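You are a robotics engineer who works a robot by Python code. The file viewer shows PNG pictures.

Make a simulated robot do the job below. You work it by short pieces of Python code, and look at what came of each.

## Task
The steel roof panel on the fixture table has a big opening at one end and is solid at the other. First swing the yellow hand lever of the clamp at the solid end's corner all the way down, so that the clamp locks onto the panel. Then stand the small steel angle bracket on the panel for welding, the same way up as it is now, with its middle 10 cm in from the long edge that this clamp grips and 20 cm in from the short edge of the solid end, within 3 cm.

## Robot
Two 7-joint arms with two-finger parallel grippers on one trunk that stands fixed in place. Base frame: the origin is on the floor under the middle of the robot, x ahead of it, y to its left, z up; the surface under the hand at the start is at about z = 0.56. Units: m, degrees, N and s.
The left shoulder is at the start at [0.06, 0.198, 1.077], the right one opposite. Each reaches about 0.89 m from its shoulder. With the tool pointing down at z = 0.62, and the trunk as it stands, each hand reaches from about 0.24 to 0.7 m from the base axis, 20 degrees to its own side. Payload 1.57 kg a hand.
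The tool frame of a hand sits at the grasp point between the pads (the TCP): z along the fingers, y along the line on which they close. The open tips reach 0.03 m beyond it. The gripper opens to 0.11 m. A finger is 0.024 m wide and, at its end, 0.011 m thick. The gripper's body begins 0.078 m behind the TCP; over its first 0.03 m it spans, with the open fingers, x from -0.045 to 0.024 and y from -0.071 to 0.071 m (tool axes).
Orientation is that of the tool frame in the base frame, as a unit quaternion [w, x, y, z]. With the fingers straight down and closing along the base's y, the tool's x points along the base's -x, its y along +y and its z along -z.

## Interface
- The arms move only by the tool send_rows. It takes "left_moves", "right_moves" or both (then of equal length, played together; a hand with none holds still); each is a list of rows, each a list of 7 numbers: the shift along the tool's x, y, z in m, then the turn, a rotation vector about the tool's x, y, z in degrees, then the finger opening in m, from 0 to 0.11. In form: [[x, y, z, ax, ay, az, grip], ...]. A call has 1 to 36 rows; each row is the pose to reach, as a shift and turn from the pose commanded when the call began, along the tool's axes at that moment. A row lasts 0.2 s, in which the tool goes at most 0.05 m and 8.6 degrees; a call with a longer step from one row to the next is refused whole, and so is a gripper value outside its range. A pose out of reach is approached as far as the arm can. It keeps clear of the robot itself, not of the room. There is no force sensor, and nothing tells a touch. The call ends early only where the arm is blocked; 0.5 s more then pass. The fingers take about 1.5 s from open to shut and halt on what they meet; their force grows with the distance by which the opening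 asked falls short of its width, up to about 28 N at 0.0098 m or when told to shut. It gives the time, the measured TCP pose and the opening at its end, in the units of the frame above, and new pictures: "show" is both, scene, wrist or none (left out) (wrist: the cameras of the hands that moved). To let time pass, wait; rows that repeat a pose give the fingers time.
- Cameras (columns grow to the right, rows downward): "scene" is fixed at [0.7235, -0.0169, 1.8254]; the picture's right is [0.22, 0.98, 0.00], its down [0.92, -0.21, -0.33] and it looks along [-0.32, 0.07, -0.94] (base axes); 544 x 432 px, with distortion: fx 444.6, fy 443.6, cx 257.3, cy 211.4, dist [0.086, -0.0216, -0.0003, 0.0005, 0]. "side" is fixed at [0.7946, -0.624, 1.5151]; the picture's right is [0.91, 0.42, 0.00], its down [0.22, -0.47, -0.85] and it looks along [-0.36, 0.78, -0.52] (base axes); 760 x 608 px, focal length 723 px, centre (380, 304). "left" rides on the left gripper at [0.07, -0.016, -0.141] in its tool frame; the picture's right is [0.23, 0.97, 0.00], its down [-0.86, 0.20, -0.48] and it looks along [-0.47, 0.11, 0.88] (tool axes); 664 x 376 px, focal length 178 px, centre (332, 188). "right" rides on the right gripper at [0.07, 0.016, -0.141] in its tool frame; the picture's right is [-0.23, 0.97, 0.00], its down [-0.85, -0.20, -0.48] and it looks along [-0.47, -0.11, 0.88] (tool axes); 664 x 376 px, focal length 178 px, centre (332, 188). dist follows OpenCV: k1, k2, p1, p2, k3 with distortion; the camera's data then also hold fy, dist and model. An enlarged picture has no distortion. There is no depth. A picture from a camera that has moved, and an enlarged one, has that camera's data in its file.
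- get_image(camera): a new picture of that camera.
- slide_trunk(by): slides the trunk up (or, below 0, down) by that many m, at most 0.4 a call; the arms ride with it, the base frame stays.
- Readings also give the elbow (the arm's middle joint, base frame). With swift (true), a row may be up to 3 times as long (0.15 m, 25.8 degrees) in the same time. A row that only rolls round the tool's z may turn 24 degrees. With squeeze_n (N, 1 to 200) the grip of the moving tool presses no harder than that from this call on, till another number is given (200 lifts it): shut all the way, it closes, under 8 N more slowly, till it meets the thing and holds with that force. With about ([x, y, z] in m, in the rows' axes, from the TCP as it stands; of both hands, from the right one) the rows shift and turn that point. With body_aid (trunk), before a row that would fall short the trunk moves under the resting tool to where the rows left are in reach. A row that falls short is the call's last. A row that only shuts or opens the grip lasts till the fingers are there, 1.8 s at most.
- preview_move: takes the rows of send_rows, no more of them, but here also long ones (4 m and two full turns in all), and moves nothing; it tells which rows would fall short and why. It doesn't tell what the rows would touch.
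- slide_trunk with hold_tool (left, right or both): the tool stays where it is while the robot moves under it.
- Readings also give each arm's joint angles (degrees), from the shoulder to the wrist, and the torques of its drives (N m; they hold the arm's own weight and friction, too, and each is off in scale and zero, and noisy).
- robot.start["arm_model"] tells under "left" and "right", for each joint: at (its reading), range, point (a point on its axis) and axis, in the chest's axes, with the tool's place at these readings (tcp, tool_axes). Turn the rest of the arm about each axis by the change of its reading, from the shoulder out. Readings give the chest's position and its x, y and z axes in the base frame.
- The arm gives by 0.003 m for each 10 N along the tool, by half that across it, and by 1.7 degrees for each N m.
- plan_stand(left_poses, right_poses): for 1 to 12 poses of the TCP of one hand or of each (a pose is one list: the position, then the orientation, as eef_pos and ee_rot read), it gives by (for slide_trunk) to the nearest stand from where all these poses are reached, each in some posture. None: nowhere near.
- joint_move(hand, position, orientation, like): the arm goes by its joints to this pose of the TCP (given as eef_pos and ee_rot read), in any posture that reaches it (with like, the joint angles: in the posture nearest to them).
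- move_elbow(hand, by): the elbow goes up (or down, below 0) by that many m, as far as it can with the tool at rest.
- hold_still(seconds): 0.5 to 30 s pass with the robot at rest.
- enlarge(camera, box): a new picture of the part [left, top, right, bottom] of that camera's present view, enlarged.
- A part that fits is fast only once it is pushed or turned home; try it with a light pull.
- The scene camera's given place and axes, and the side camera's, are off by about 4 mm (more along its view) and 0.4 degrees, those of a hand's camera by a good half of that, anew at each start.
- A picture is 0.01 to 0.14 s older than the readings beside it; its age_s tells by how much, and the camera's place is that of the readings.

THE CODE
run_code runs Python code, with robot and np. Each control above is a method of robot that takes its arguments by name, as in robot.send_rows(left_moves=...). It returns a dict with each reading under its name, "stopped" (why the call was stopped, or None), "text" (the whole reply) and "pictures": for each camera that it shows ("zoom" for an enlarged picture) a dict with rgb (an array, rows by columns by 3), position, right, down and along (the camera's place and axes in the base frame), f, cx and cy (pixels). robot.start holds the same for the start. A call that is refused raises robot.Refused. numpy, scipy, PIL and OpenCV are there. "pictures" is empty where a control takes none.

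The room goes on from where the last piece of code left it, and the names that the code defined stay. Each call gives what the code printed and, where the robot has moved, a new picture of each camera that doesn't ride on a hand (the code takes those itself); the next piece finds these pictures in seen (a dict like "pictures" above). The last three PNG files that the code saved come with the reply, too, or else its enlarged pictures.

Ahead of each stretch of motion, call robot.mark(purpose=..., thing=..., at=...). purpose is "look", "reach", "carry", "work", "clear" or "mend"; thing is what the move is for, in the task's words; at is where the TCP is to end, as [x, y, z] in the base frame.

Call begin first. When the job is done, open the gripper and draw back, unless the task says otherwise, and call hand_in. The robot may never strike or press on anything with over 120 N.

Request:
begin()

```text
The code runs in /workdir/runs/start0.
time_s: 0.0
left_eef_pos: [0.5491, 0.1976, 1.0849]
left_ee_rot: [0.0, 0.0, 1.0, 0.0]
left_gripper_width: 0.1101
left_joint angles: [-33.1, 27.2, -33.1, 77.0, -5.7, 80.7, 3.8]
left_joint torques: [-4.3, -10.0, 1.68, -7.45, -0.08, -0.03, 0.12]
left_elbow: [0.2085, 0.2163, 1.3488]
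right_eef_pos: [0.4331, -0.1989, 1.0847]
right_ee_rot: [-0.001, 0.0, 1.0, 0.0]
right_gripper_width: 0.1101
right_joint angles: [-13.6, 2.9, -0.5, 105.0, -20.0, 77.5, 18.4]
right_joint torques: [-2.32, -8.11, 3.84, -7.11, 0.0, 0.0, 0.03]
right_elbow: [0.1096, -0.2918, 1.3666]
trunk travel left (down, up): [-0.525, 0.065]
chest position: [0.0024, -0.0004, 1.077]
chest axes: [[1.0, 0.0, -0.0016], [0.0, 1.0, 0.0001], [0.0016, -0.0001, 1.0]]
at 0 s; pictures: scene, side
```

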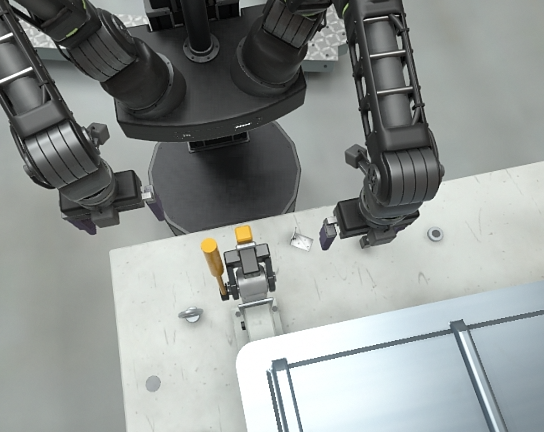

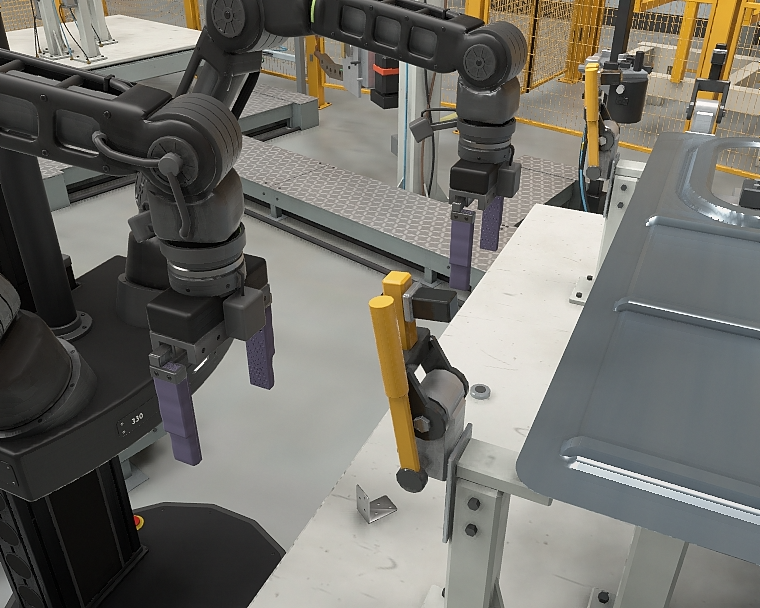

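```python
import json
from PIL import Image
print(robot.start.keys())
for k,v in robot.start['pictures'].items():
    print(k,{a:(b if a!='rgb' else b.shape) for a,b in v.items()})
print(robot.start['arm_model'])
z1=robot.enlarge(camera='side',box=[340,250,560,530])
z2=robot.enlarge(camera='scene',box=[180,210,330,370])
print(z1['text'])
print({a:(b if a!='rgb' else b.shape) for a,b in z1['pictures']['zoom'].items()})
print({a:(b if a!='rgb' else b.shape) for a,b in z2['pictures']['zoom'].items()})
```

```text
dict_keys(['stopped', 'text', 'time_s', 'left_eef_pos', 'left_ee_rot', 'left_gripper_width', 'left_joint angles', 'left_joint torques', 'left_elbow', 'right_eef_pos', 'right_ee_rot', 'right_gripper_width', 'right_joint angles', 'right_joint torques', 'right_elbow', 'trunk travel left (down, up)', 'chest position', 'chest axes', 'pictures', 'arm_model'])
scene {'position': array([ 0.7235, -0.0169,  1.8254]), 'right': array([0.2186, 0.9758, 0.    ]), 'down': array([ 0.9219, -0.2066, -0.3277]), 'along': array([-0.3197,  0.0716, -0.9448]), 'f': 444.6, 'cx': 257.3, 'cy': 211.4, 'fy': 443.6, 'dist': array([ 0.086 , -0.0216, -0.0003,  0.0005,  0.    ]), 'model': 'radial', 'age_s': 0.07, 'rgb': (432, 544, 3)}
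right {'position': array([ 0.3628, -0.182 ,  1.226 ]), 'right': array([0.2273, 0.9739, 0.    ]), 'down': array([ 0.8548, -0.1995,  0.4791]), 'along': array([ 0.4665, -0.1089, -0.8778]), 'f': 178.1, 'cx': 332.0, 'cy': 188.0, 'age_s': 0.028, 'rgb': (376, 664, 3)}
left {'position': array([0.4775, 0.1819, 1.2258]), 'right': array([-0.2278,  0.9737,  0.0013]), 'down': array([0.855 , 0.1994, 0.4788]), 'along': array([ 0.4659,  0.1102, -0.878 ]), 'f': 178.1, 'cx': 332.0, 'cy': 188.0, 'age_s': 0.047, 'rgb': (376, 664, 3)}
side {'position': array([ 0.7946, -0.624 ,  1.5151]), 'right': array([0.9086, 0.4177, 0.    ]), 'down': array([ 0.2178, -0.4739, -0.8532]), 'along': array([-0.3564,  0.7752, -0.5215]), 'f': 723.3, 'cx': 380.0, 'cy': 304.0, 'age_s': 0.069, 'rgb': (608, 760, 3)}
{'left': {'at': [-33.09, 27.17, -33.1, 77.0, -5.66, 80.75, 3.81], 'range': [[-129.0, 129.0], [-84.0, 118.0], [-147.0, 147.0], [2.0, 147.0], [-164.0, 164.0], [-81.0, 81.0], [-172.0, 172.0]], 'point': [[0.0585, 0.1436, -0.1503], [0.0583, 0.1986, 0.0003], [0.0935, 0.2051, 0.0855], [0.209, 0.2174, 0.2707], [0.3205, 0.2135, 0.2892], [0.545, 0.1986, 0.2531], [0.5451, 0.1986, 0.1831]], 'axis': [[-0.0015, 0.343, 0.9393], [0.5464, 0.787, -0.2865], [-0.3812, -0.071, -0.9218], [0.0506, 0.994, -0.0974], [-0.9852, 0.0656, 0.1583], [0.0665, 0.9978, 0.0], [-0.0025, 0.0001, 1.0]], 'slides': [False, False, False, False, False, False, False], 'tcp': [0.5456, 0.1986, 0.0101], 'tool_axes': [[-1.0, 0.0, -0.0025], [0.0, 1.0, -0.0001], [0.0025, -0.0001, -1.0]]}, 'right': {'at': [-13.61, 2.94, -0.53, 104.98, -19.98, 77.54, 18.36], 'range': [[-129.0, 129.0], [-84.0, 118.0], [-147.0, 147.0], [2.0, 147.0], [-164.0, 164.0], [-81.0, 81.0], [-172.0, 172.0]], 'point': [[0.0585, -0.1433, -0.1502], [0.0583, -0.1983, 0.0004], [0.0628, -0.2288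, 0.0874], [0.1083, -0.2919, 0.2917], [0.2184, -0.2683, 0.302], [0.4296, -0.1982, 0.2533], [0.4298, -0.1982, 0.1833]], 'axis': [[0.0015, 0.3428, -0.9394], [-0.2359, 0.913, 0.3328], [0.0483, -0.331, 0.9424], [-0.2269, 0.9152, 0.3331], [0.9272, 0.3077, -0.2137], [-0.3151, 0.9491, -0.0008], [0.0022, -0.0001, -1.0]], 'slides': [False, False, False, False, False, False, False], 'tcp': [0.4302, -0.1983, 0.0103], 'tool_axes': [[-1.0, 0.0, -0.0022], [0.0, 1.0, -0.0001], [0.0022, -0.0001, -1.0]]}}
2.17 times; it has an f, cx and cy of its own
{'position': array([ 0.7946, -0.624 ,  1.5151]), 'right': array([0.9086, 0.4177, 0.    ]), 'down': array([ 0.2178, -0.4739, -0.8532]), 'along': array([-0.3564,  0.7752, -0.5215]), 'f': 1570.5, 'cx': 228.0, 'cy': 117.3, 'age_s': 0.069, 'rgb': (608, 760, 3)}
{'position': array([ 0.7235, -0.0169,  1.8254]), 'right': array([0.2186, 0.9758, 0.    ]), 'down': array([ 0.9219, -0.2066, -0.3277]), 'along': array([-0.3197,  0.0716, -0.9448]), 'f': 1219.0, 'cx': 278.2, 'cy': 3.7, 'age_s': 0.07, 'rgb': (435, 544, 3)}
at 0 s; pictures: 002_zoom.png, 003_zoom.png
```

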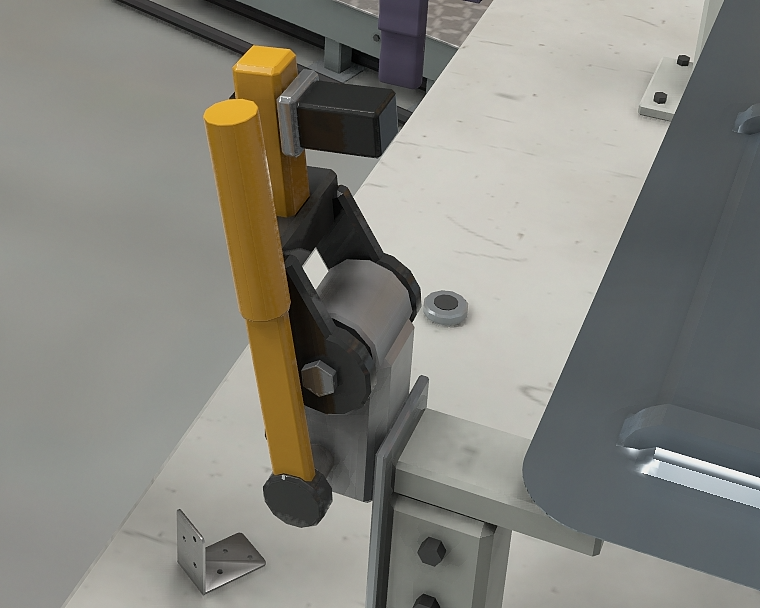

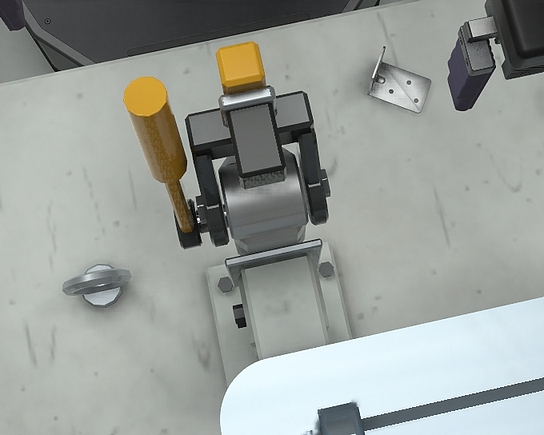

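```python
import cv2
P=robot.start['pictures']
def save(p,name,s=1):
    im=Image.fromarray(p['rgb'].astype(np.uint8))
    if s!=1: im=im.resize((int(im.width*s),int(im.height*s)),Image.LANCZOS)
    im.save(name)
save(P['left'],'l.png',2); save(P['right'],'r.png',2); save(P['scene'],'s.png',2)
```

```text
at 0 s; pictures: l.png, r.png, s.png
```

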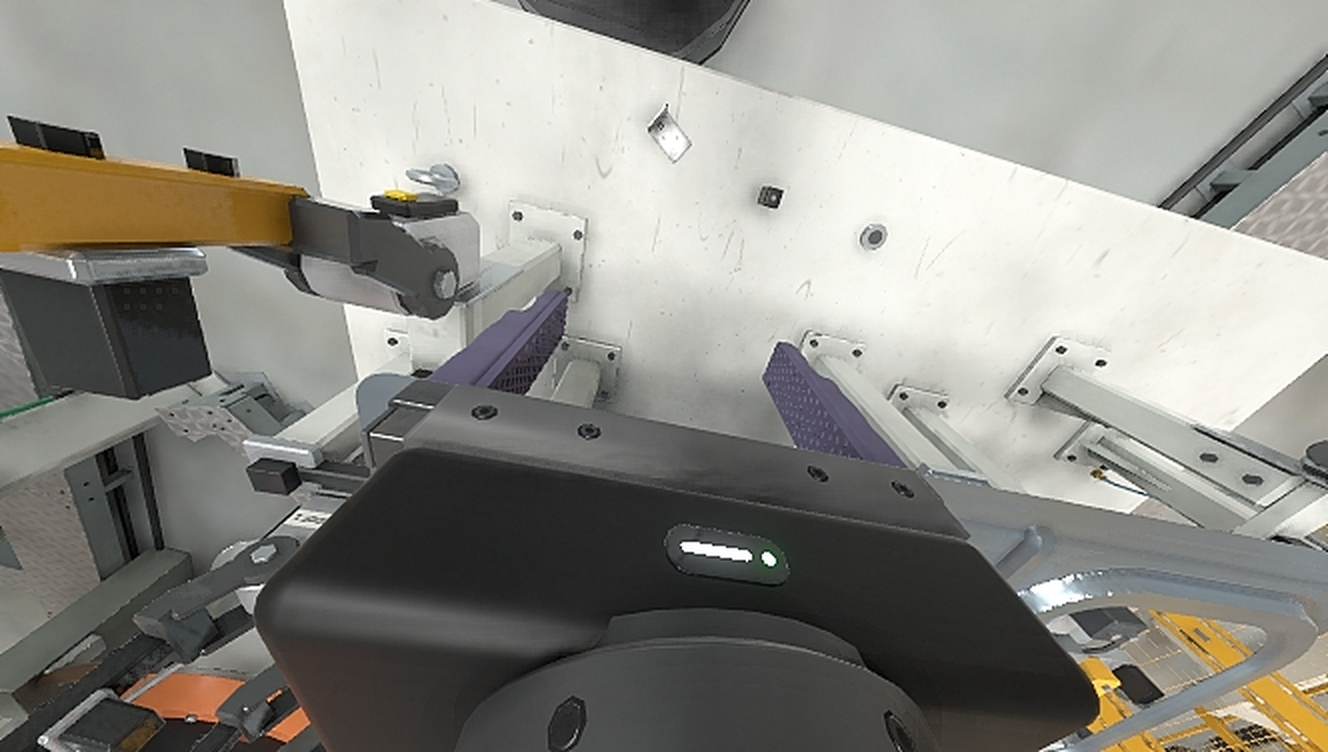

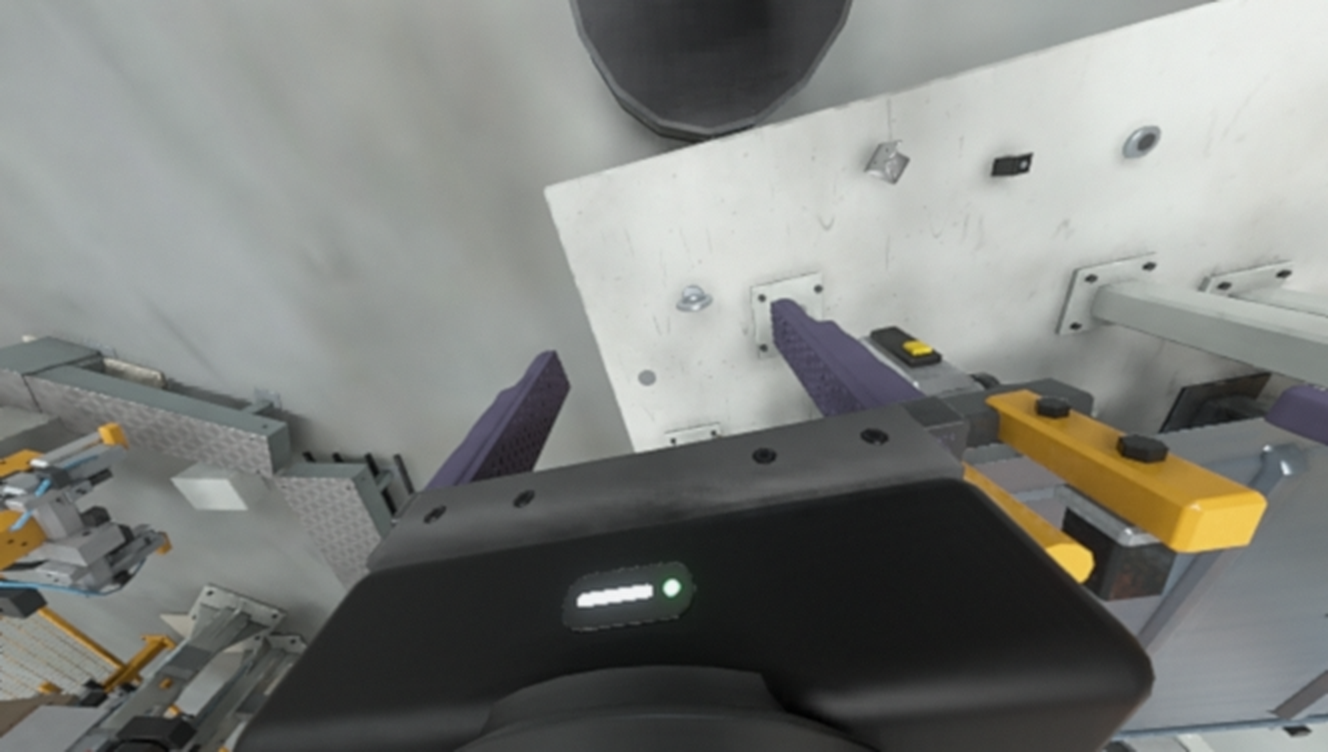

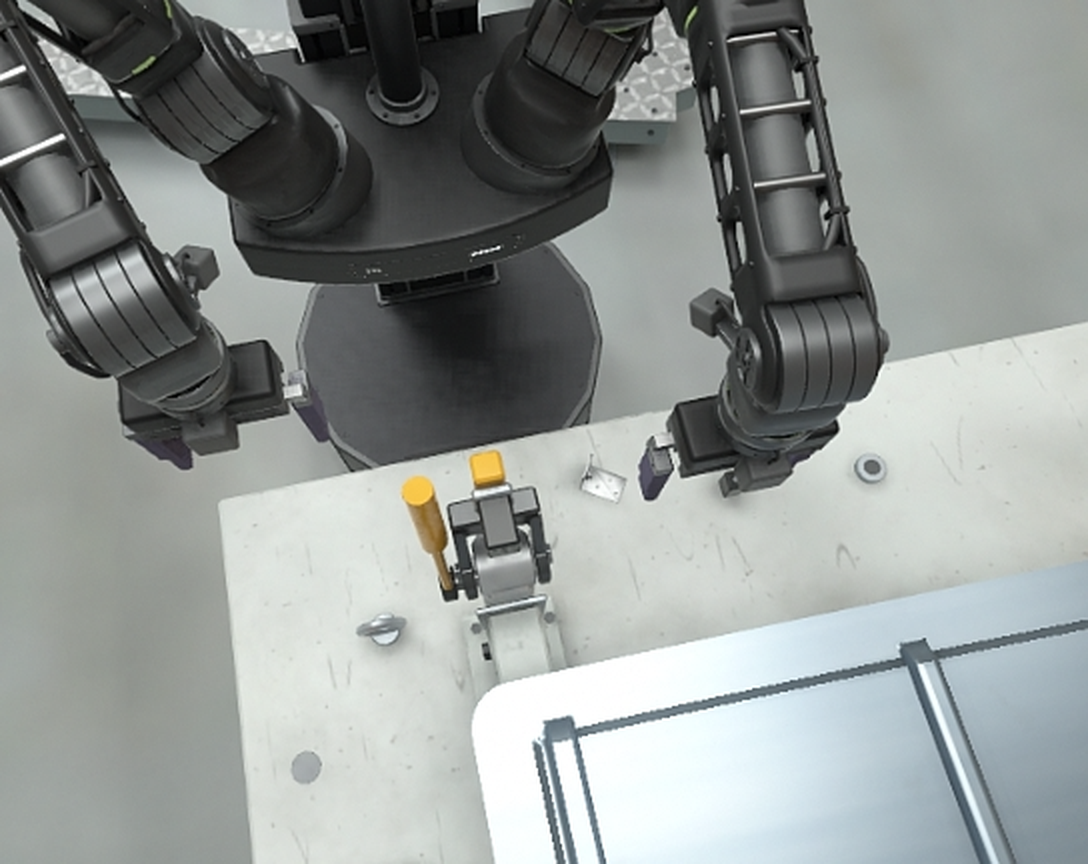

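```python
def Z(cam,box):
    return robot.enlarge(camera=cam,box=box)['pictures']['zoom']
def ray(p,u,v):
    if 'dist' in p and p.get('dist') is not None and np.any(np.array(p['dist'])!=0):
        K=np.array([[p['f'],0,p['cx']],[0,p.get('fy',p['f']),p['cy']],[0,0,1]])
        x,y=cv2.undistortPoints(np.array([[[u,v]]],float),K,np.array(p['dist'],float))[0,0]
    else:
        x=(u-p['cx'])/p['f']; y=(v-p['cy'])/p.get('fy',p['f'])
    d=x*np.array(p['right'])+y*np.array(p['down'])+np.array(p['along'])
    return np.array(p['position']),d/np.linalg.norm(d)
def tri(*obs):
    A=np.zeros((3,3));b=np.zeros(3);R=[]
    for p,u,v in obs:
        o,d=ray(p,u,v);M=np.eye(3)-np.outer(d,d);A+=M;b+=M@o;R.append((o,M))
    X=np.linalg.solve(A,b)
    return X.round(4),[round(float(np.linalg.norm(M@(X-o))),4) for o,M in R]
def onz(p,u,v,z):
    o,d=ray(p,u,v);return o+d*(z-o[2])/d[2]
def proj(p,X):
    X=np.array(X,float)-p['position'];c=np.array([X@p['right'],X@p['down'],X@p['along']])
    x,y=c[0]/c[2],c[1]/c[2]
    if 'dist' in p:
        k1,k2,p1,p2,k3=p['dist'];r2=x*x+y*y;g=1+k1*r2+k2*r2*r2+k3*r2**3
        x,y=x*g+2*p1*x*y+p2*(r2+2*x*x),y*g+p1*(r2+2*y*y)+2*p2*x*y
    return np.array([p['cx']+p['f']*x,p['cy']+p.get('fy',p['f'])*y])
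sA=Z('side',[340,265,470,370]); sB=Z('side',[370,395,500,500]); cA=Z('scene',[195,220,295,320])
```

```text
at 0 s; pictures: 004_zoom.png, 005_zoom.png, 006_zoom.png
```

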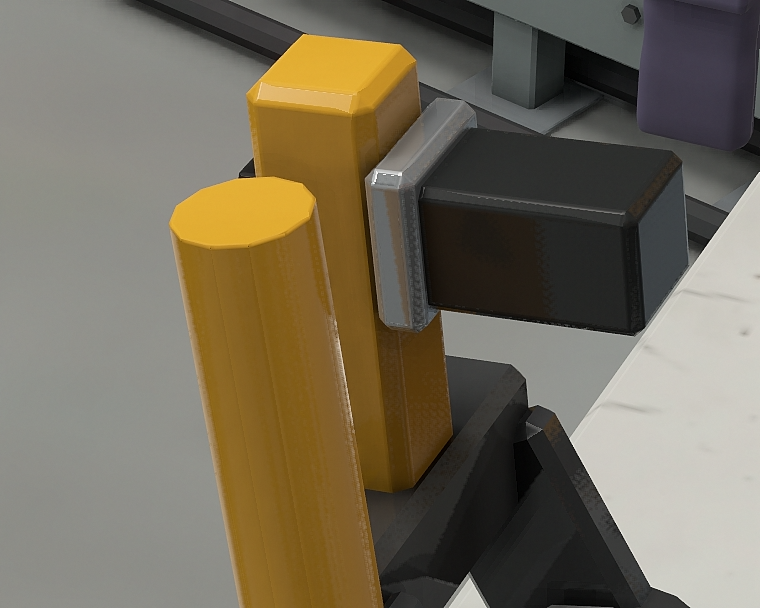

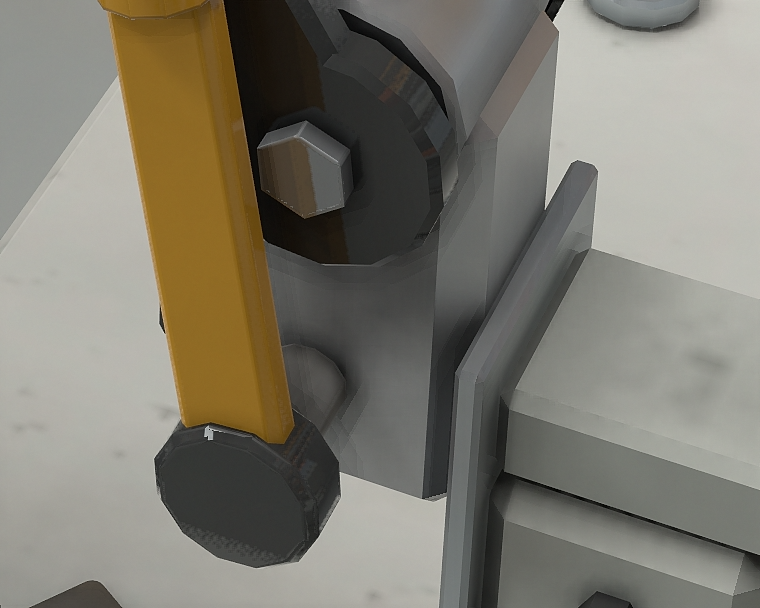

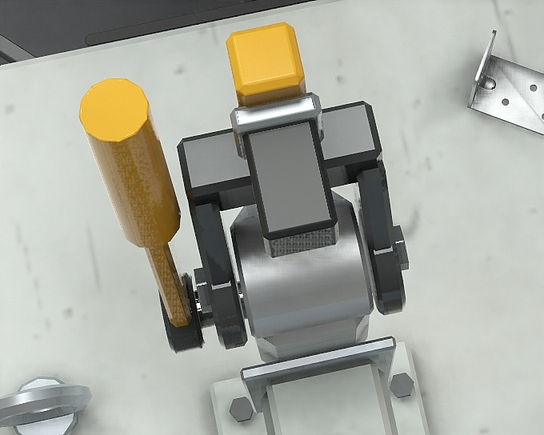

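```python
print('lever top',tri((sA,242,212),(cA,114,108)))
print('arm top',tri((sA,332,66),(cA,265,56)))
print('hub',tri((sB,247,483),(cA,180,314)))
print('bolt',tri((sB,303,176),(cA,199,293)))
print('block corner top -y', tri((sA,632,222),(cA,263,234)))
print('block corner top +y', tri((sA,680,158),(cA,333,222)))
print('plate corner -y', tri((sB,465,372),(cA,243,373)))
print('plate corner +y', tri((sB,585,165),(cA,393,343)))
sC=Z('side',[340,470,420,534]); cC=Z('scene',[275,215,335,263]); lC=Z('left',[305,40,365,90])
```

```text
lever top (array([ 0.5303, -0.0521,  1.1339]), [0.0026, 0.0026])
arm top (array([0.5223, 0.0062, 1.1317]), [0.0025, 0.0025])
hub (array([ 0.5704, -0.0523,  0.9031]), [0.0023, 0.0023])
bolt (array([ 0.5753, -0.0396,  0.9754]), [0.0021, 0.0021])
block corner top -y (array([ 0.5866, -0.0082,  1.122 ]), [0.0036, 0.0036])
block corner top +y (array([0.5872, 0.0176, 1.1215]), [0.003, 0.003])
plate corner -y (array([ 0.607 , -0.0286,  0.9272]), [0.0022, 0.0022])
plate corner +y (array([0.6087, 0.0413, 0.9267]), [0.0022, 0.0022])
at 0 s; pictures: 007_zoom.png, 008_zoom.png, 009_zoom.png
```

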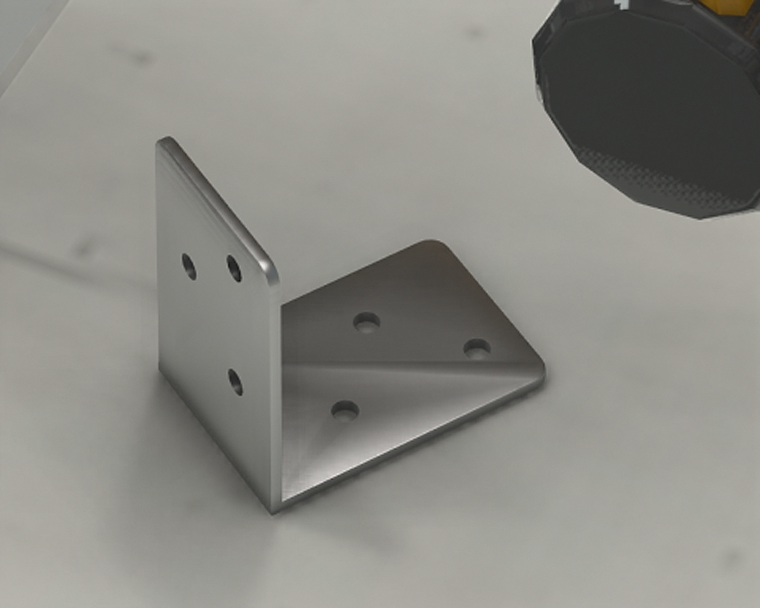

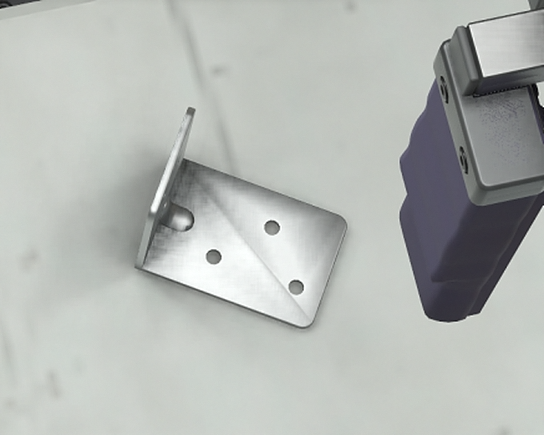

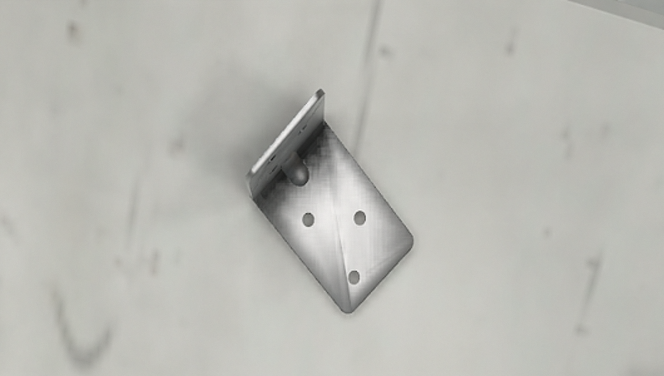

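```python
for n,o in dict(h1=[(sC,344,410),(cC,213,257),(lC,308,219)],h2=[(sC,366,322),(cC,272,227),(lC,360,218)],h3=[(sC,476,348),(cC,296,287),(lC,354,277)],
  topA=[(sC,163,139),(cC,191,108),(lC,321,90)],topB=[(sC,273,272),(cC,152,212),(lC,249,178)],
  botB=[(sC,274,513),(cC,137,267),(lC,251,200)],
  endA=[(sC,436,236),(cC,349,219),(lC,416,243)],endB=[(sC,552,374),(cC,309,330),(lC,347,316)]).items():
    print(n,tri(*o),tri(o[0],o[1]),tri(o[0],o[2]))
sD=Z('side',[500,380,760,588]); cD=Z('scene',[225,300,390,432]); cE=Z('scene',[380,270,544,402])
```

```text
h1 (array([0.4195, 0.1719, 0.555 ]), [0.0024, 0.0041, 0.0035]) (array([0.4173, 0.1773, 0.5471]), [0.0015, 0.0015]) (array([0.4207, 0.1691, 0.5564]), [0.0018, 0.0018])
h2 (array([0.414 , 0.1932, 0.5546]), [0.0024, 0.0043, 0.0036]) (array([0.4117, 0.1988, 0.5465]), [0.0017, 0.0017]) (array([0.4154, 0.1902, 0.5562]), [0.0018, 0.0018])
h3 (array([0.435 , 0.1958, 0.5546]), [0.0024, 0.0042, 0.0036]) (array([0.433 , 0.2013, 0.5468]), [0.0016, 0.0016]) (array([0.4363, 0.1929, 0.5561]), [0.0019, 0.0019])
topA (array([0.3849, 0.1687, 0.6118]), [0.0028, 0.0041, 0.0035]) (array([0.3826, 0.174 , 0.6044]), [0.0019, 0.0019]) (array([0.3864, 0.166 , 0.6131]), [0.0021, 0.0021])
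topB (array([0.4163, 0.1483, 0.6122]), [0.0031, 0.0048, 0.0033]) (array([0.4136, 0.1538, 0.6039]), [0.0025, 0.0025]) (array([0.4182, 0.1456, 0.613 ]), [0.0018, 0.0018])
botB (array([0.4174, 0.1471, 0.5528]), [0.0023, 0.0046, 0.0033]) (array([0.4146, 0.1526, 0.5439]), [0.0017, 0.0017]) (array([0.419 , 0.1443, 0.554 ]), [0.0013, 0.0013])
endA (array([0.4169, 0.2184, 0.554 ]), [0.0023, 0.0045, 0.0037]) (array([0.4144, 0.2244, 0.5459]), [0.0017, 0.0017]) (array([0.4184, 0.2152, 0.5558]), [0.0017, 0.0017])
endB (array([0.4497, 0.1964, 0.5539]), [0.0026, 0.0042, 0.0037]) (array([0.448 , 0.2019, 0.5462]), [0.0018, 0.0018]) (array([0.451 , 0.1935, 0.5553]), [0.0021, 0.0021])
at 0 s; pictures: 010_zoom.png, 011_zoom.png, 012_zoom.png
```

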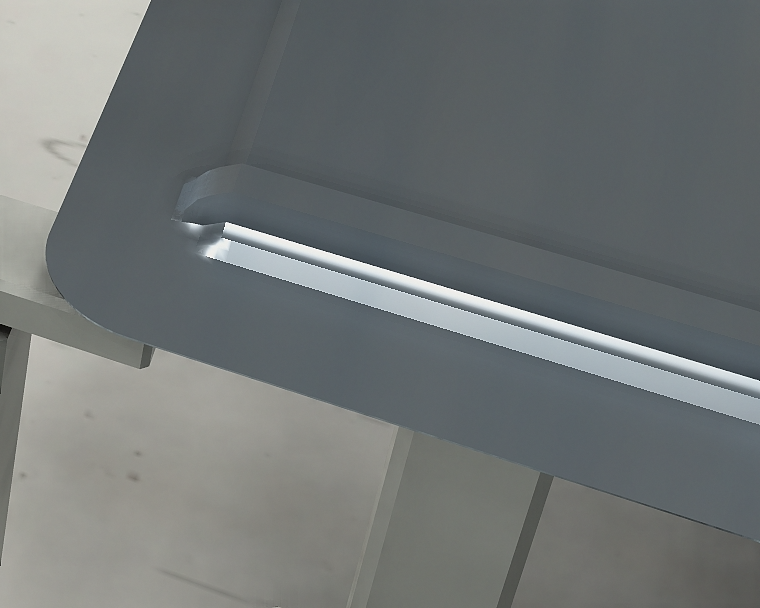

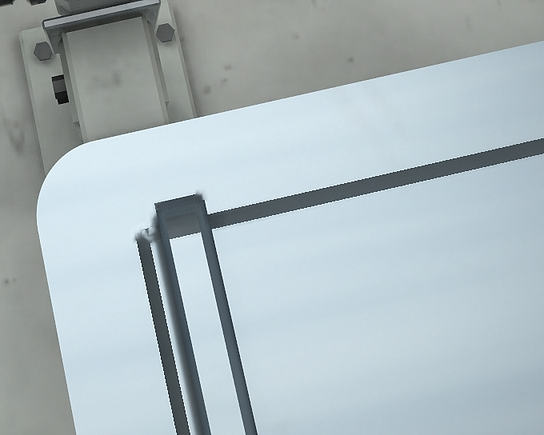

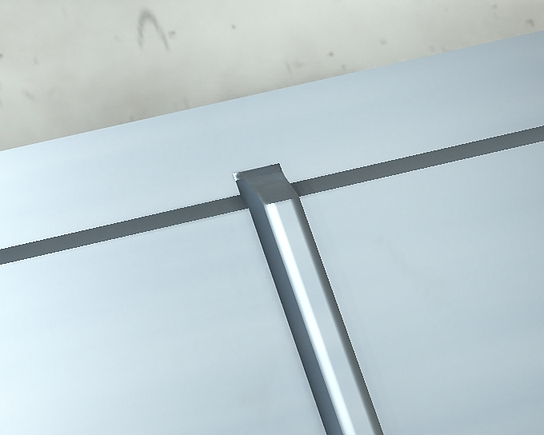

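```python
print(tri((sD,172,219),(cD,155,204)))
print(tri((sD,207,257),(cD,137,238)))
print(tri((sD,186,177),(cD,202,195)))
def plane(p,a,b):
    o,d1=ray(p,*a);_,d2=ray(p,*b);n=np.cross(d1,d2);n/=np.linalg.norm(n);return n,n@o
def line2(pl1,pl2,axis,vals):
    out=[]
    for v in vals:
        A=np.array([pl1[0],pl2[0],np.eye(3)[axis]]);out.append(np.linalg.solve(A,[pl1[1],pl2[1],v]).round(4))
    return out
print('short edge',line2(plane(sD,(155,346),(750,540)),plane(cD,(38,230),(76,433)),0,[0.72,0.8,0.85]))
for z in (0.95,0.96,0.97):
    print(z,'long',onz(cD,100,139,z).round(4),onz(cD,540,42,z).round(4),onz(cE,3,149,z).round(4),onz(cE,540,31,z).round(4),'| side',onz(sD,52,232,z).round(4),onz(sD,150,2,z).round(4))
sE=Z('side',[540,30,760,230]); rB=Z('right',[410,140,664,300]); lB=Z('left',[0,40,300,210])
```

```text
(array([0.7218, 0.012 , 0.9441]), [0.0024, 0.0024])
(array([ 0.7378, -0.0019,  0.9432]), [0.003, 0.003])
(array([0.7221, 0.0391, 0.9433]), [0.0016, 0.0016])
short edge [array([ 0.72  , -0.0555,  0.9445]), array([ 0.8   , -0.0563,  0.9442]), array([ 0.85  , -0.0569,  0.944 ])]
0.95 long [ 0.6784 -0.0109  0.95  ] [0.6814 0.2503 0.95  ] [0.6799 0.2272 0.95  ] [0.6839 0.559  0.95  ] | side [ 0.6852 -0.0203  0.95  ] [0.6856 0.1368 0.95  ]
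0.96 long [ 0.6789 -0.011   0.96  ] [0.6819 0.2472 0.96  ] [0.6804 0.2244 0.96  ] [0.6843 0.5524 0.96  ] | side [ 0.6871 -0.031   0.96  ] [0.6875 0.1233 0.96  ]
0.97 long [ 0.6794 -0.0111  0.97  ] [0.6824 0.2442 0.97  ] [0.6809 0.2216 0.97  ] [0.6848 0.5459 0.97  ] | side [ 0.689  -0.0416  0.97  ] [0.6894 0.1099 0.97  ]
at 0 s; pictures: 013_zoom.png, 014_zoom.png, 015_zoom.png
```

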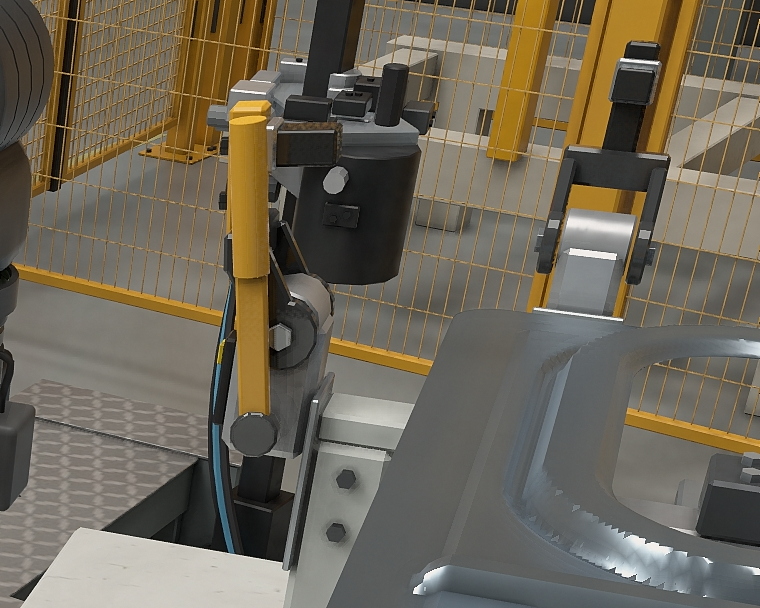

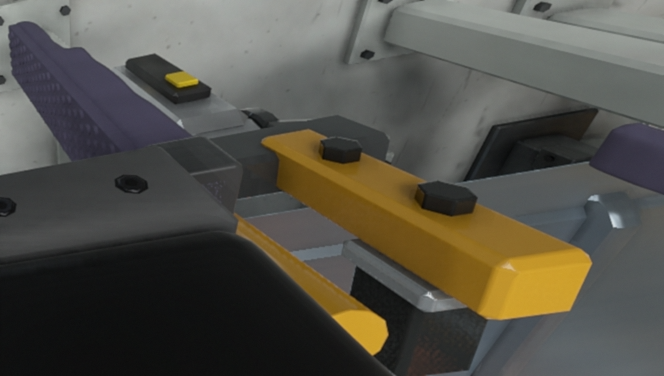

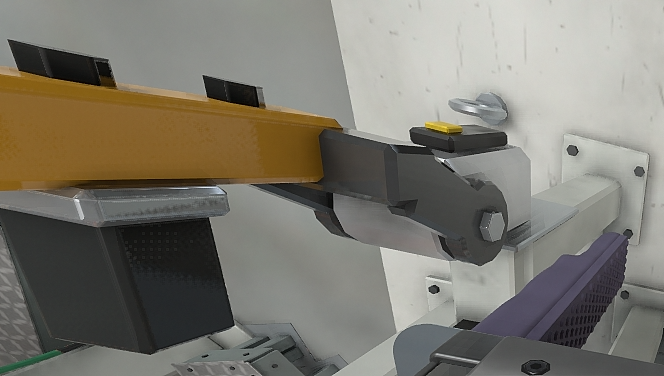

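```python
rC=Z('right',[415,55,475,105]); rD=Z('right',[260,80,420,200]); lD=Z('left',[190,70,330,160])
```

```text
at 0 s; pictures: 016_zoom.png, 017_zoom.png, 018_zoom.png
```

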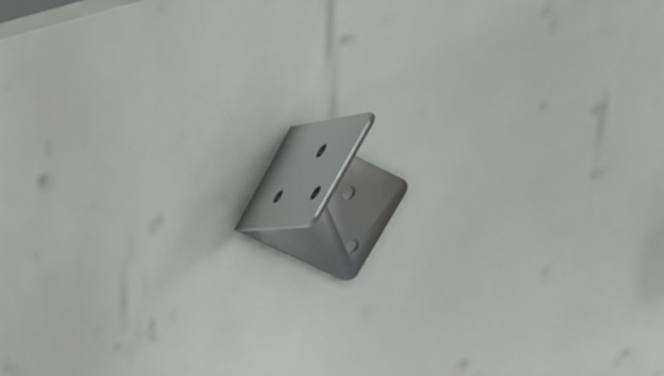

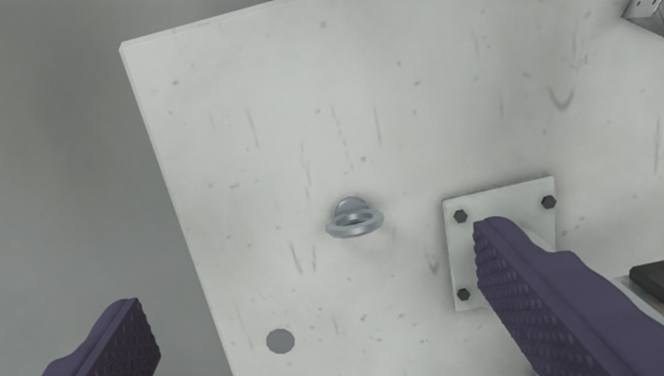

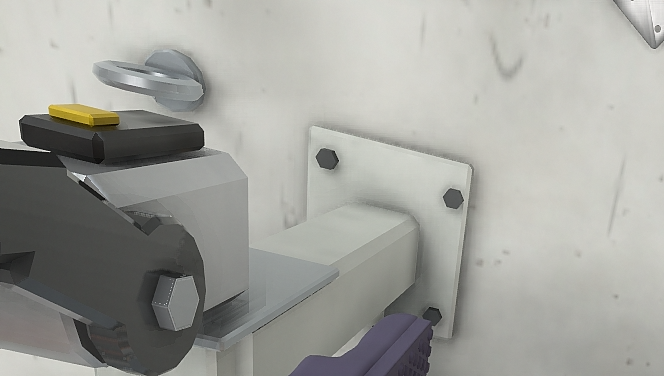

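```python
cF=Z('scene',[100,235,300,395]); rE=Z('right',[470,40,664,180]); lE=Z('left',[360,80,490,215])
```

```text
at 0 s; pictures: 019_zoom.png, 020_zoom.png, 021_zoom.png
```

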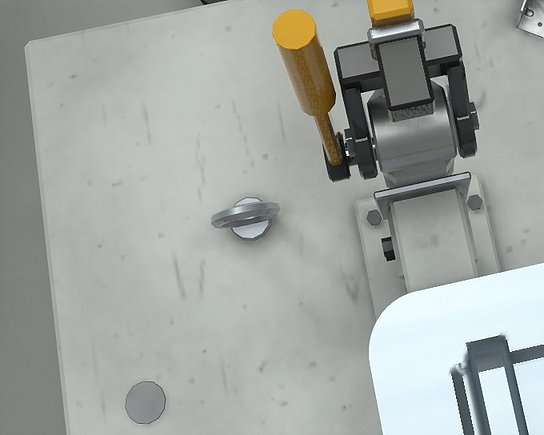

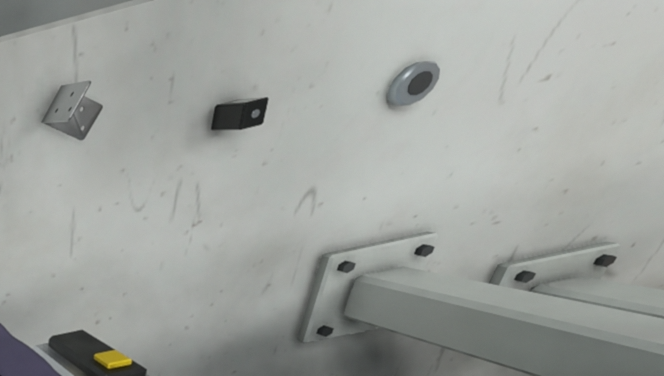

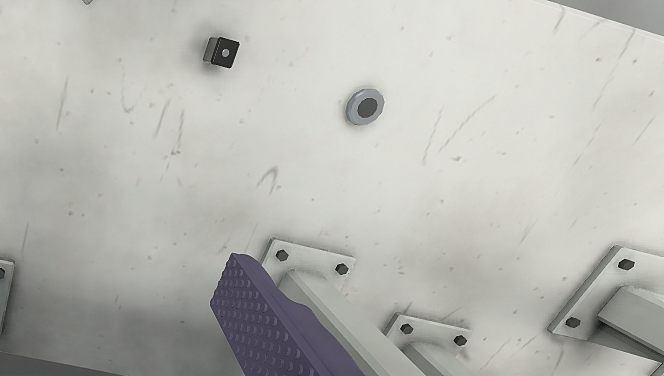

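```python
cG=Z('scene',[345,205,465,301]); sF=Z('side',[440,360,520,424]); sG=Z('side',[0,230,330,510])
```

```text
at 0 s; pictures: 022_zoom.png, 023_zoom.png, 024_zoom.png
```

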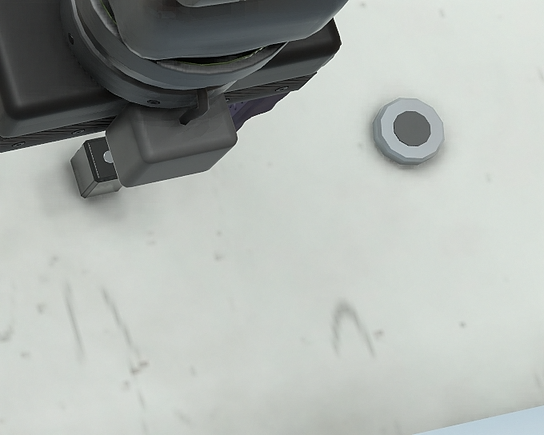

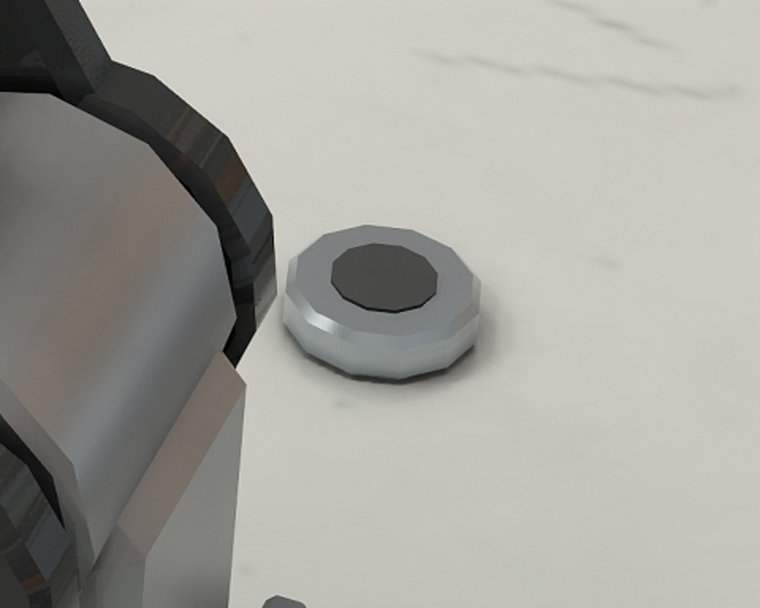

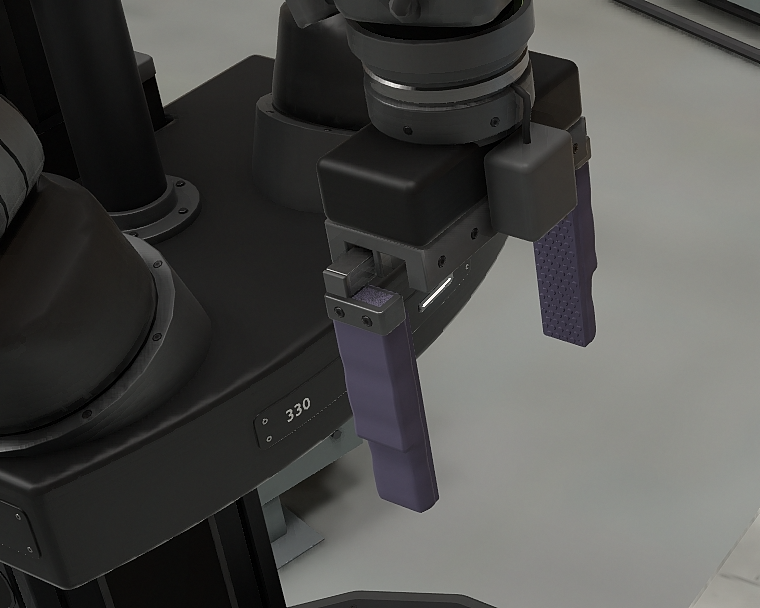

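```python
from scipy.optimize import least_squares
from scipy.spatial.transform import Rotation as Rot
cam0={k:P[k] for k in P}
def camname(p):
    for k,v in cam0.items():
        if np.linalg.norm(v['position']-p['position'])<0.003: return k
pts=dict(
 levertop=[(sA,242,212),(cA,114,108),(rB,371,332)],
 armtop=[(sA,332,66),(cA,265,56),(rB,538,288)],
 h1=[(sC,344,410),(cC,213,257),(lC,308,219)],
 h2=[(sC,366,322),(cC,272,227),(lC,360,218),(rC,349,192)],
 h3=[(sC,476,348),(cC,296,287),(lC,354,277),(rC,352,246)],
 v1=[(sC,188,266),(rC,321,150)],v2=[(sC,234,268),(rC,316,192)],v3=[(sC,235,382),(rC,278,197)],
 topA=[(sC,163,139),(cC,191,108),(lC,321,90),(rC,373,114)],
 topB=[(sC,273,272),(cC,152,212),(lC,249,178),(rC,315,222)],
 botB=[(sC,274,513),(cC,137,267),(lC,251,200),(rC,236,229)],
 washer=[(sF,384,276),(cG,412,128),(lE,367,107),(rE,420,82)],
 cube=[(lE,225,53),(rE,255,114),(cG,108,156)],
 boltA=[(cD,42,50),(lD,326,159),(rD,460,216)],
 boltB=[(cD,166,33),(lD,453,199),(rD,549,202)],
 disc=[(cF,145,402),(rD,280,341)],
 corner=[(cF,27,44),(rD,121,46)],
 pb1=[(lE,282,255),(rE,346,266)],pb2=[(lE,342,269),(rE,425,250)],
 rib1=[(sD,172,219),(cD,155,204)],
 plate1=[(sB,465,372),(cA,243,373)],
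 boltR=[(lD,178,303),(cA,405,247)],
)
names=list(pts);cams=['scene','side','left','right']
sig={'scene':(0.004,0.4),'side':(0.004,0.4),'left':(0.0025,0.25),'right':(0.0025,0.25)}
def corr(p,c):
    q=dict(p);R=Rot.from_rotvec(c[3:]).as_matrix()
    q['position']=p['position']+c[:3]
    for k in('right','down','along'):q[k]=R@p[k]
    return q
X0=np.array([tri(*pts[n])[0] for n in names])
def res(x,verbose=False):
    C=dict(zip(cams,x[:24].reshape(4,6)));X=x[24:].reshape(-1,3);r=[]
    for k in cams:
        r+=list(C[k][:3]/sig[k][0]*1.5)+list(np.degrees(C[k][3:])/sig[k][1]*1.5)
    for n,Xi in zip(names,X):
        for p,u,v in pts[n]:
            q=corr(p,C[camname(p)]);o,d=ray(q,u,v);e=np.cross(d,Xi-o)
            r+=list(e/0.0007)
            if verbose and np.linalg.norm(e)>0.001: print(n,camname(p),np.linalg.norm(e).round(4))
    return np.array(r)
sol=least_squares(res,np.r_[np.zeros(24),X0.ravel()],loss='soft_l1',x_scale=0.01)
res(sol.x,True)
CC=dict(zip(cams,sol.x[:24].reshape(4,6)))
for k in cams:print(k,CC[k][:3].round(4),np.degrees(CC[k][3:]).round(2))
PT=dict(zip(names,sol.x[24:].reshape(-1,3)))
for n in names:print(n,PT[n].round(4))
def K(p):
    k=camname(p); return corr(p,CC[k])
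def T(*obs): return tri(*[(K(p),u,v) for p,u,v in obs])
print('hub',T((sB,247,483),(cA,180,314)),'bolt',T((sB,303,176),(cA,199,293)))
print('short edge',line2(plane(K(sD),(155,346),(750,540)),plane(K(cD),(38,230),(76,433)),0,[0.72,0.8,0.85]))
```

```text
levertop scene 0.0014
levertop right 0.0045
armtop right 0.0011
topB scene 0.0012
washer left 0.0013
scene [0.0007 0.0013 0.0002] [-0.35 -0.15  0.41]
side [-0.0009 -0.0001 -0.0002] [ 0.02 -0.22  0.36]
left [ 0.0013 -0.0007  0.0015] [-0.05 -0.02  0.03]
right [-0.0011  0.0003 -0.0014] [ 0.11  0.33 -0.16]
levertop [ 0.5305 -0.0557  1.1342]
armtop [5.2280e-01 9.0000e-04 1.1319e+00]
h1 [0.4205 0.167  0.5555]
h2 [0.415  0.1881 0.5551]
h3 [0.4362 0.1907 0.5554]
v1 [0.3946 0.1563 0.5909]
v2 [0.4081 0.1478 0.6046]
v3 [0.4083 0.1473 0.5767]
topA [0.3858 0.1638 0.6117]
topB [0.4177 0.1435 0.6126]
botB [0.4185 0.1422 0.5529]
washer [0.477  0.5615 0.5642]
cube [0.4614 0.3541 0.5991]
boltA [ 0.584  -0.0473  0.5739]
boltB [0.5915 0.0559 0.5733]
disc [ 0.7077 -0.3007  0.5552]
corner [ 0.3232 -0.3764  0.5501]
pb1 [0.685  0.5367 0.5735]
pb2 [0.6849 0.6294 0.5756]
rib1 [0.722  0.0075 0.9478]
plate1 [ 0.6083 -0.034   0.9308]
boltR [0.5758 0.0473 0.9773]
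hub (array([ 0.5722, -0.0581,  0.907 ]), [0.0, 0.0]) bolt (array([ 0.5766, -0.045 ,  0.9783]), [0.0002, 0.0002])
short edge [array([ 0.72  , -0.0595,  0.9477]), array([ 0.8   , -0.0598,  0.9477]), array([ 0.85  , -0.0599,  0.9476])]
at 0 s; pictures: none, as the robot has not moved
```

```python
AM=robot.start['arm_model']
def q2R(q): return Rot.from_quat([q[1],q[2],q[3],q[0]]).as_matrix()
def R2q(R):
    x,y,z,w=Rot.from_matrix(R).as_quat();return [float(w),float(x),float(y),float(z)]
chest=np.array(robot.start['chest position'])
def fk(hand,q,ch=None):
    m=AM[hand];R=np.eye(3);t=np.zeros(3);pts_=[];ax=[]
    for i in range(7):
        a=np.array(m['axis'][i]);a=a/np.linalg.norm(a);p=np.array(m['point'][i])
        pts_.append(R@p+t);ax.append(R@a)
        Ri=Rot.from_rotvec(a*np.radians(q[i]-m['at'][i])).as_matrix()
        t=R@(p-Ri@p)+t;R=R@Ri
    c=chest if ch is None else ch
    return R@np.array(m['tcp'])+t+c,R@np.array(m['tool_axes']).T,np.array(pts_)+c,np.array(ax)
def ik(hand,p,R,q0,ch=None,w=0.002):
    rg=np.array(AM[hand]['range'],float)
    def f(q):
        pp,RR,_,_=fk(hand,q,ch)
        return np.r_[(pp-p)*10,Rot.from_matrix(RR@R.T).as_rotvec()*2,w*np.radians(q-q0)]
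    s=least_squares(f,np.clip(q0,rg[:,0]+.1,rg[:,1]-.1),bounds=(rg[:,0],rg[:,1]))
    return s.x,np.linalg.norm(s.fun[:6])
HUB=np.array([0.572,-0.0575,0.907]);TH0=10.4
def lever_pose(th,r=0.195,sgn=1,psi=0,back=0.006):
    t=np.radians(th);rad=np.array([-np.sin(t),0,np.cos(t)])
    z=np.array([0,1.,0]);x=sgn*rad;y=np.cross(z,x);R=np.c_[x,y,z]
    tang=np.array([-np.cos(t),0,-np.sin(t)])
    # psi>0 : hand leans outward along the lever (fingers point a little toward the hub)
    z2=np.cos(np.radians(psi))*z-np.sin(np.radians(psi))*rad
    x2=np.cross(y,z2);R=np.c_[x2,y,z2]
    return HUB+r*rad-back*z2,R
qR=np.array(robot.start['right_joint angles'])
for sgn in(1,-1):
  for psi in (0,20):
    q=qR.copy();print('sgn',sgn,'psi',psi)
    for th in (10,40,70,100,130,160):
        p,R=lever_pose(th,sgn=sgn,psi=psi);q,e=ik('right',p,R,q)
        print(th,q.round(0),round(e,3),'elbow',fk('right',q)[2][3].round(2))
print('lever dia',146/sA['f']*np.linalg.norm(PT['levertop']-sA['position']))
pr=robot.preview_move(right_moves=[[0,0,0,0,0,0,0.11]]);print(pr['text'])
```

```text
sgn 1 psi 0
10 [22. 35. 14. 94. 62. 81. 43.] 0.0 elbow [ 0.25 -0.34  1.27]
40 [ 29.  27.  15. 116.  61.  78.  -1.] 0.0 elbow [ 0.21 -0.36  1.29]
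70 [ 37.  34.  16. 125.  56.  73. -46.] 0.0 elbow [ 0.23 -0.39  1.26]
100 [ 44.  53.  16. 118.  49.  66. -83.] 0.0 elbow [ 0.26 -0.42  1.17]
130 [  45.   72.   18.   97.   40.   66. -108.] 0.0 elbow [ 0.28 -0.42  1.07]
160 [  41.   89.   22.   66.   34.   74. -126.] 0.0 elbow [ 0.3  -0.37  0.99]
sgn 1 psi 20
10 [ 7. 24.  1. 96. 53. 72. 53.] 0.0 elbow [ 0.22 -0.31  1.32]
40 [ 12.  10.  -0. 128.  67.  63.   1.] 0.0 elbow [ 0.15 -0.32  1.35]
70 [ 22.  21.  -2. 143.  80.  67. -61.] 0.0 elbow [ 0.19 -0.35  1.32]
100 [  34.   52.   -1.  131.   77.   75. -109.] 0.0 elbow [ 0.28 -0.39  1.18]
130 [  39.   77.    4.  100.   67.   81. -129.] 0.0 elbow [ 0.3  -0.39  1.04]
160 [  60.  116.   58.   54.    0.   81. -112.] 0.011 elbow [ 0.22 -0.35  0.86]
sgn -1 psi 0
10 [ 61.  73.  84.  94.  -2.  58. -96.] 0.0 elbow [ 0.24 -0.45  1.08]
40 [  77.   82.   88.  116.  -15.   52. -120.] 0.0 elbow [ 0.16 -0.48  1.02]
70 [  90.   95.   81.  125.  -30.   54. -151.] 0.0 elbow [ 0.1  -0.48  0.94]
100 [  98.  118.   79.  121.  -57.   70. -172.] 0.162 elbow [ 0.06 -0.4   0.84]
130 [  94.  118.   76.  124.  -83.   62. -172.] 1.116 elbow [ 0.08 -0.4   0.84]
160 [  46.   91.   30.   66. -155.  -72. -121.] 0.0 elbow [ 0.29 -0.38  0.97]
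sgn -1 psi 20
10 [  30.   27.   30.   96.   42.   66. -120.] 0.0 elbow [ 0.21 -0.35  1.3 ]
40 [  63.   16.   55.  128.   57.   53. -172.] 0.0 elbow [ 0.13 -0.37  1.32]
70 [  97.   69.   76.  143.   -5.   24. -172.] 0.0 elbow [ 0.06 -0.51  1.07]
100 [ 116.  118.   67.  134.  -64.   51. -172.] 0.17 elbow [-0.03 -0.38  0.84]
130 [  66.   85.   30.  100. -144.  -61. -112.] 0.0 elbow [ 0.2  -0.46  0.98]
160 [  55.  110.   45.   55. -164.  -81. -119.] 0.029 elbow [ 0.24 -0.36  0.88]
lever dia 0.025566261310898685
every row is in reach
at 0 s; pictures: scene, side
```

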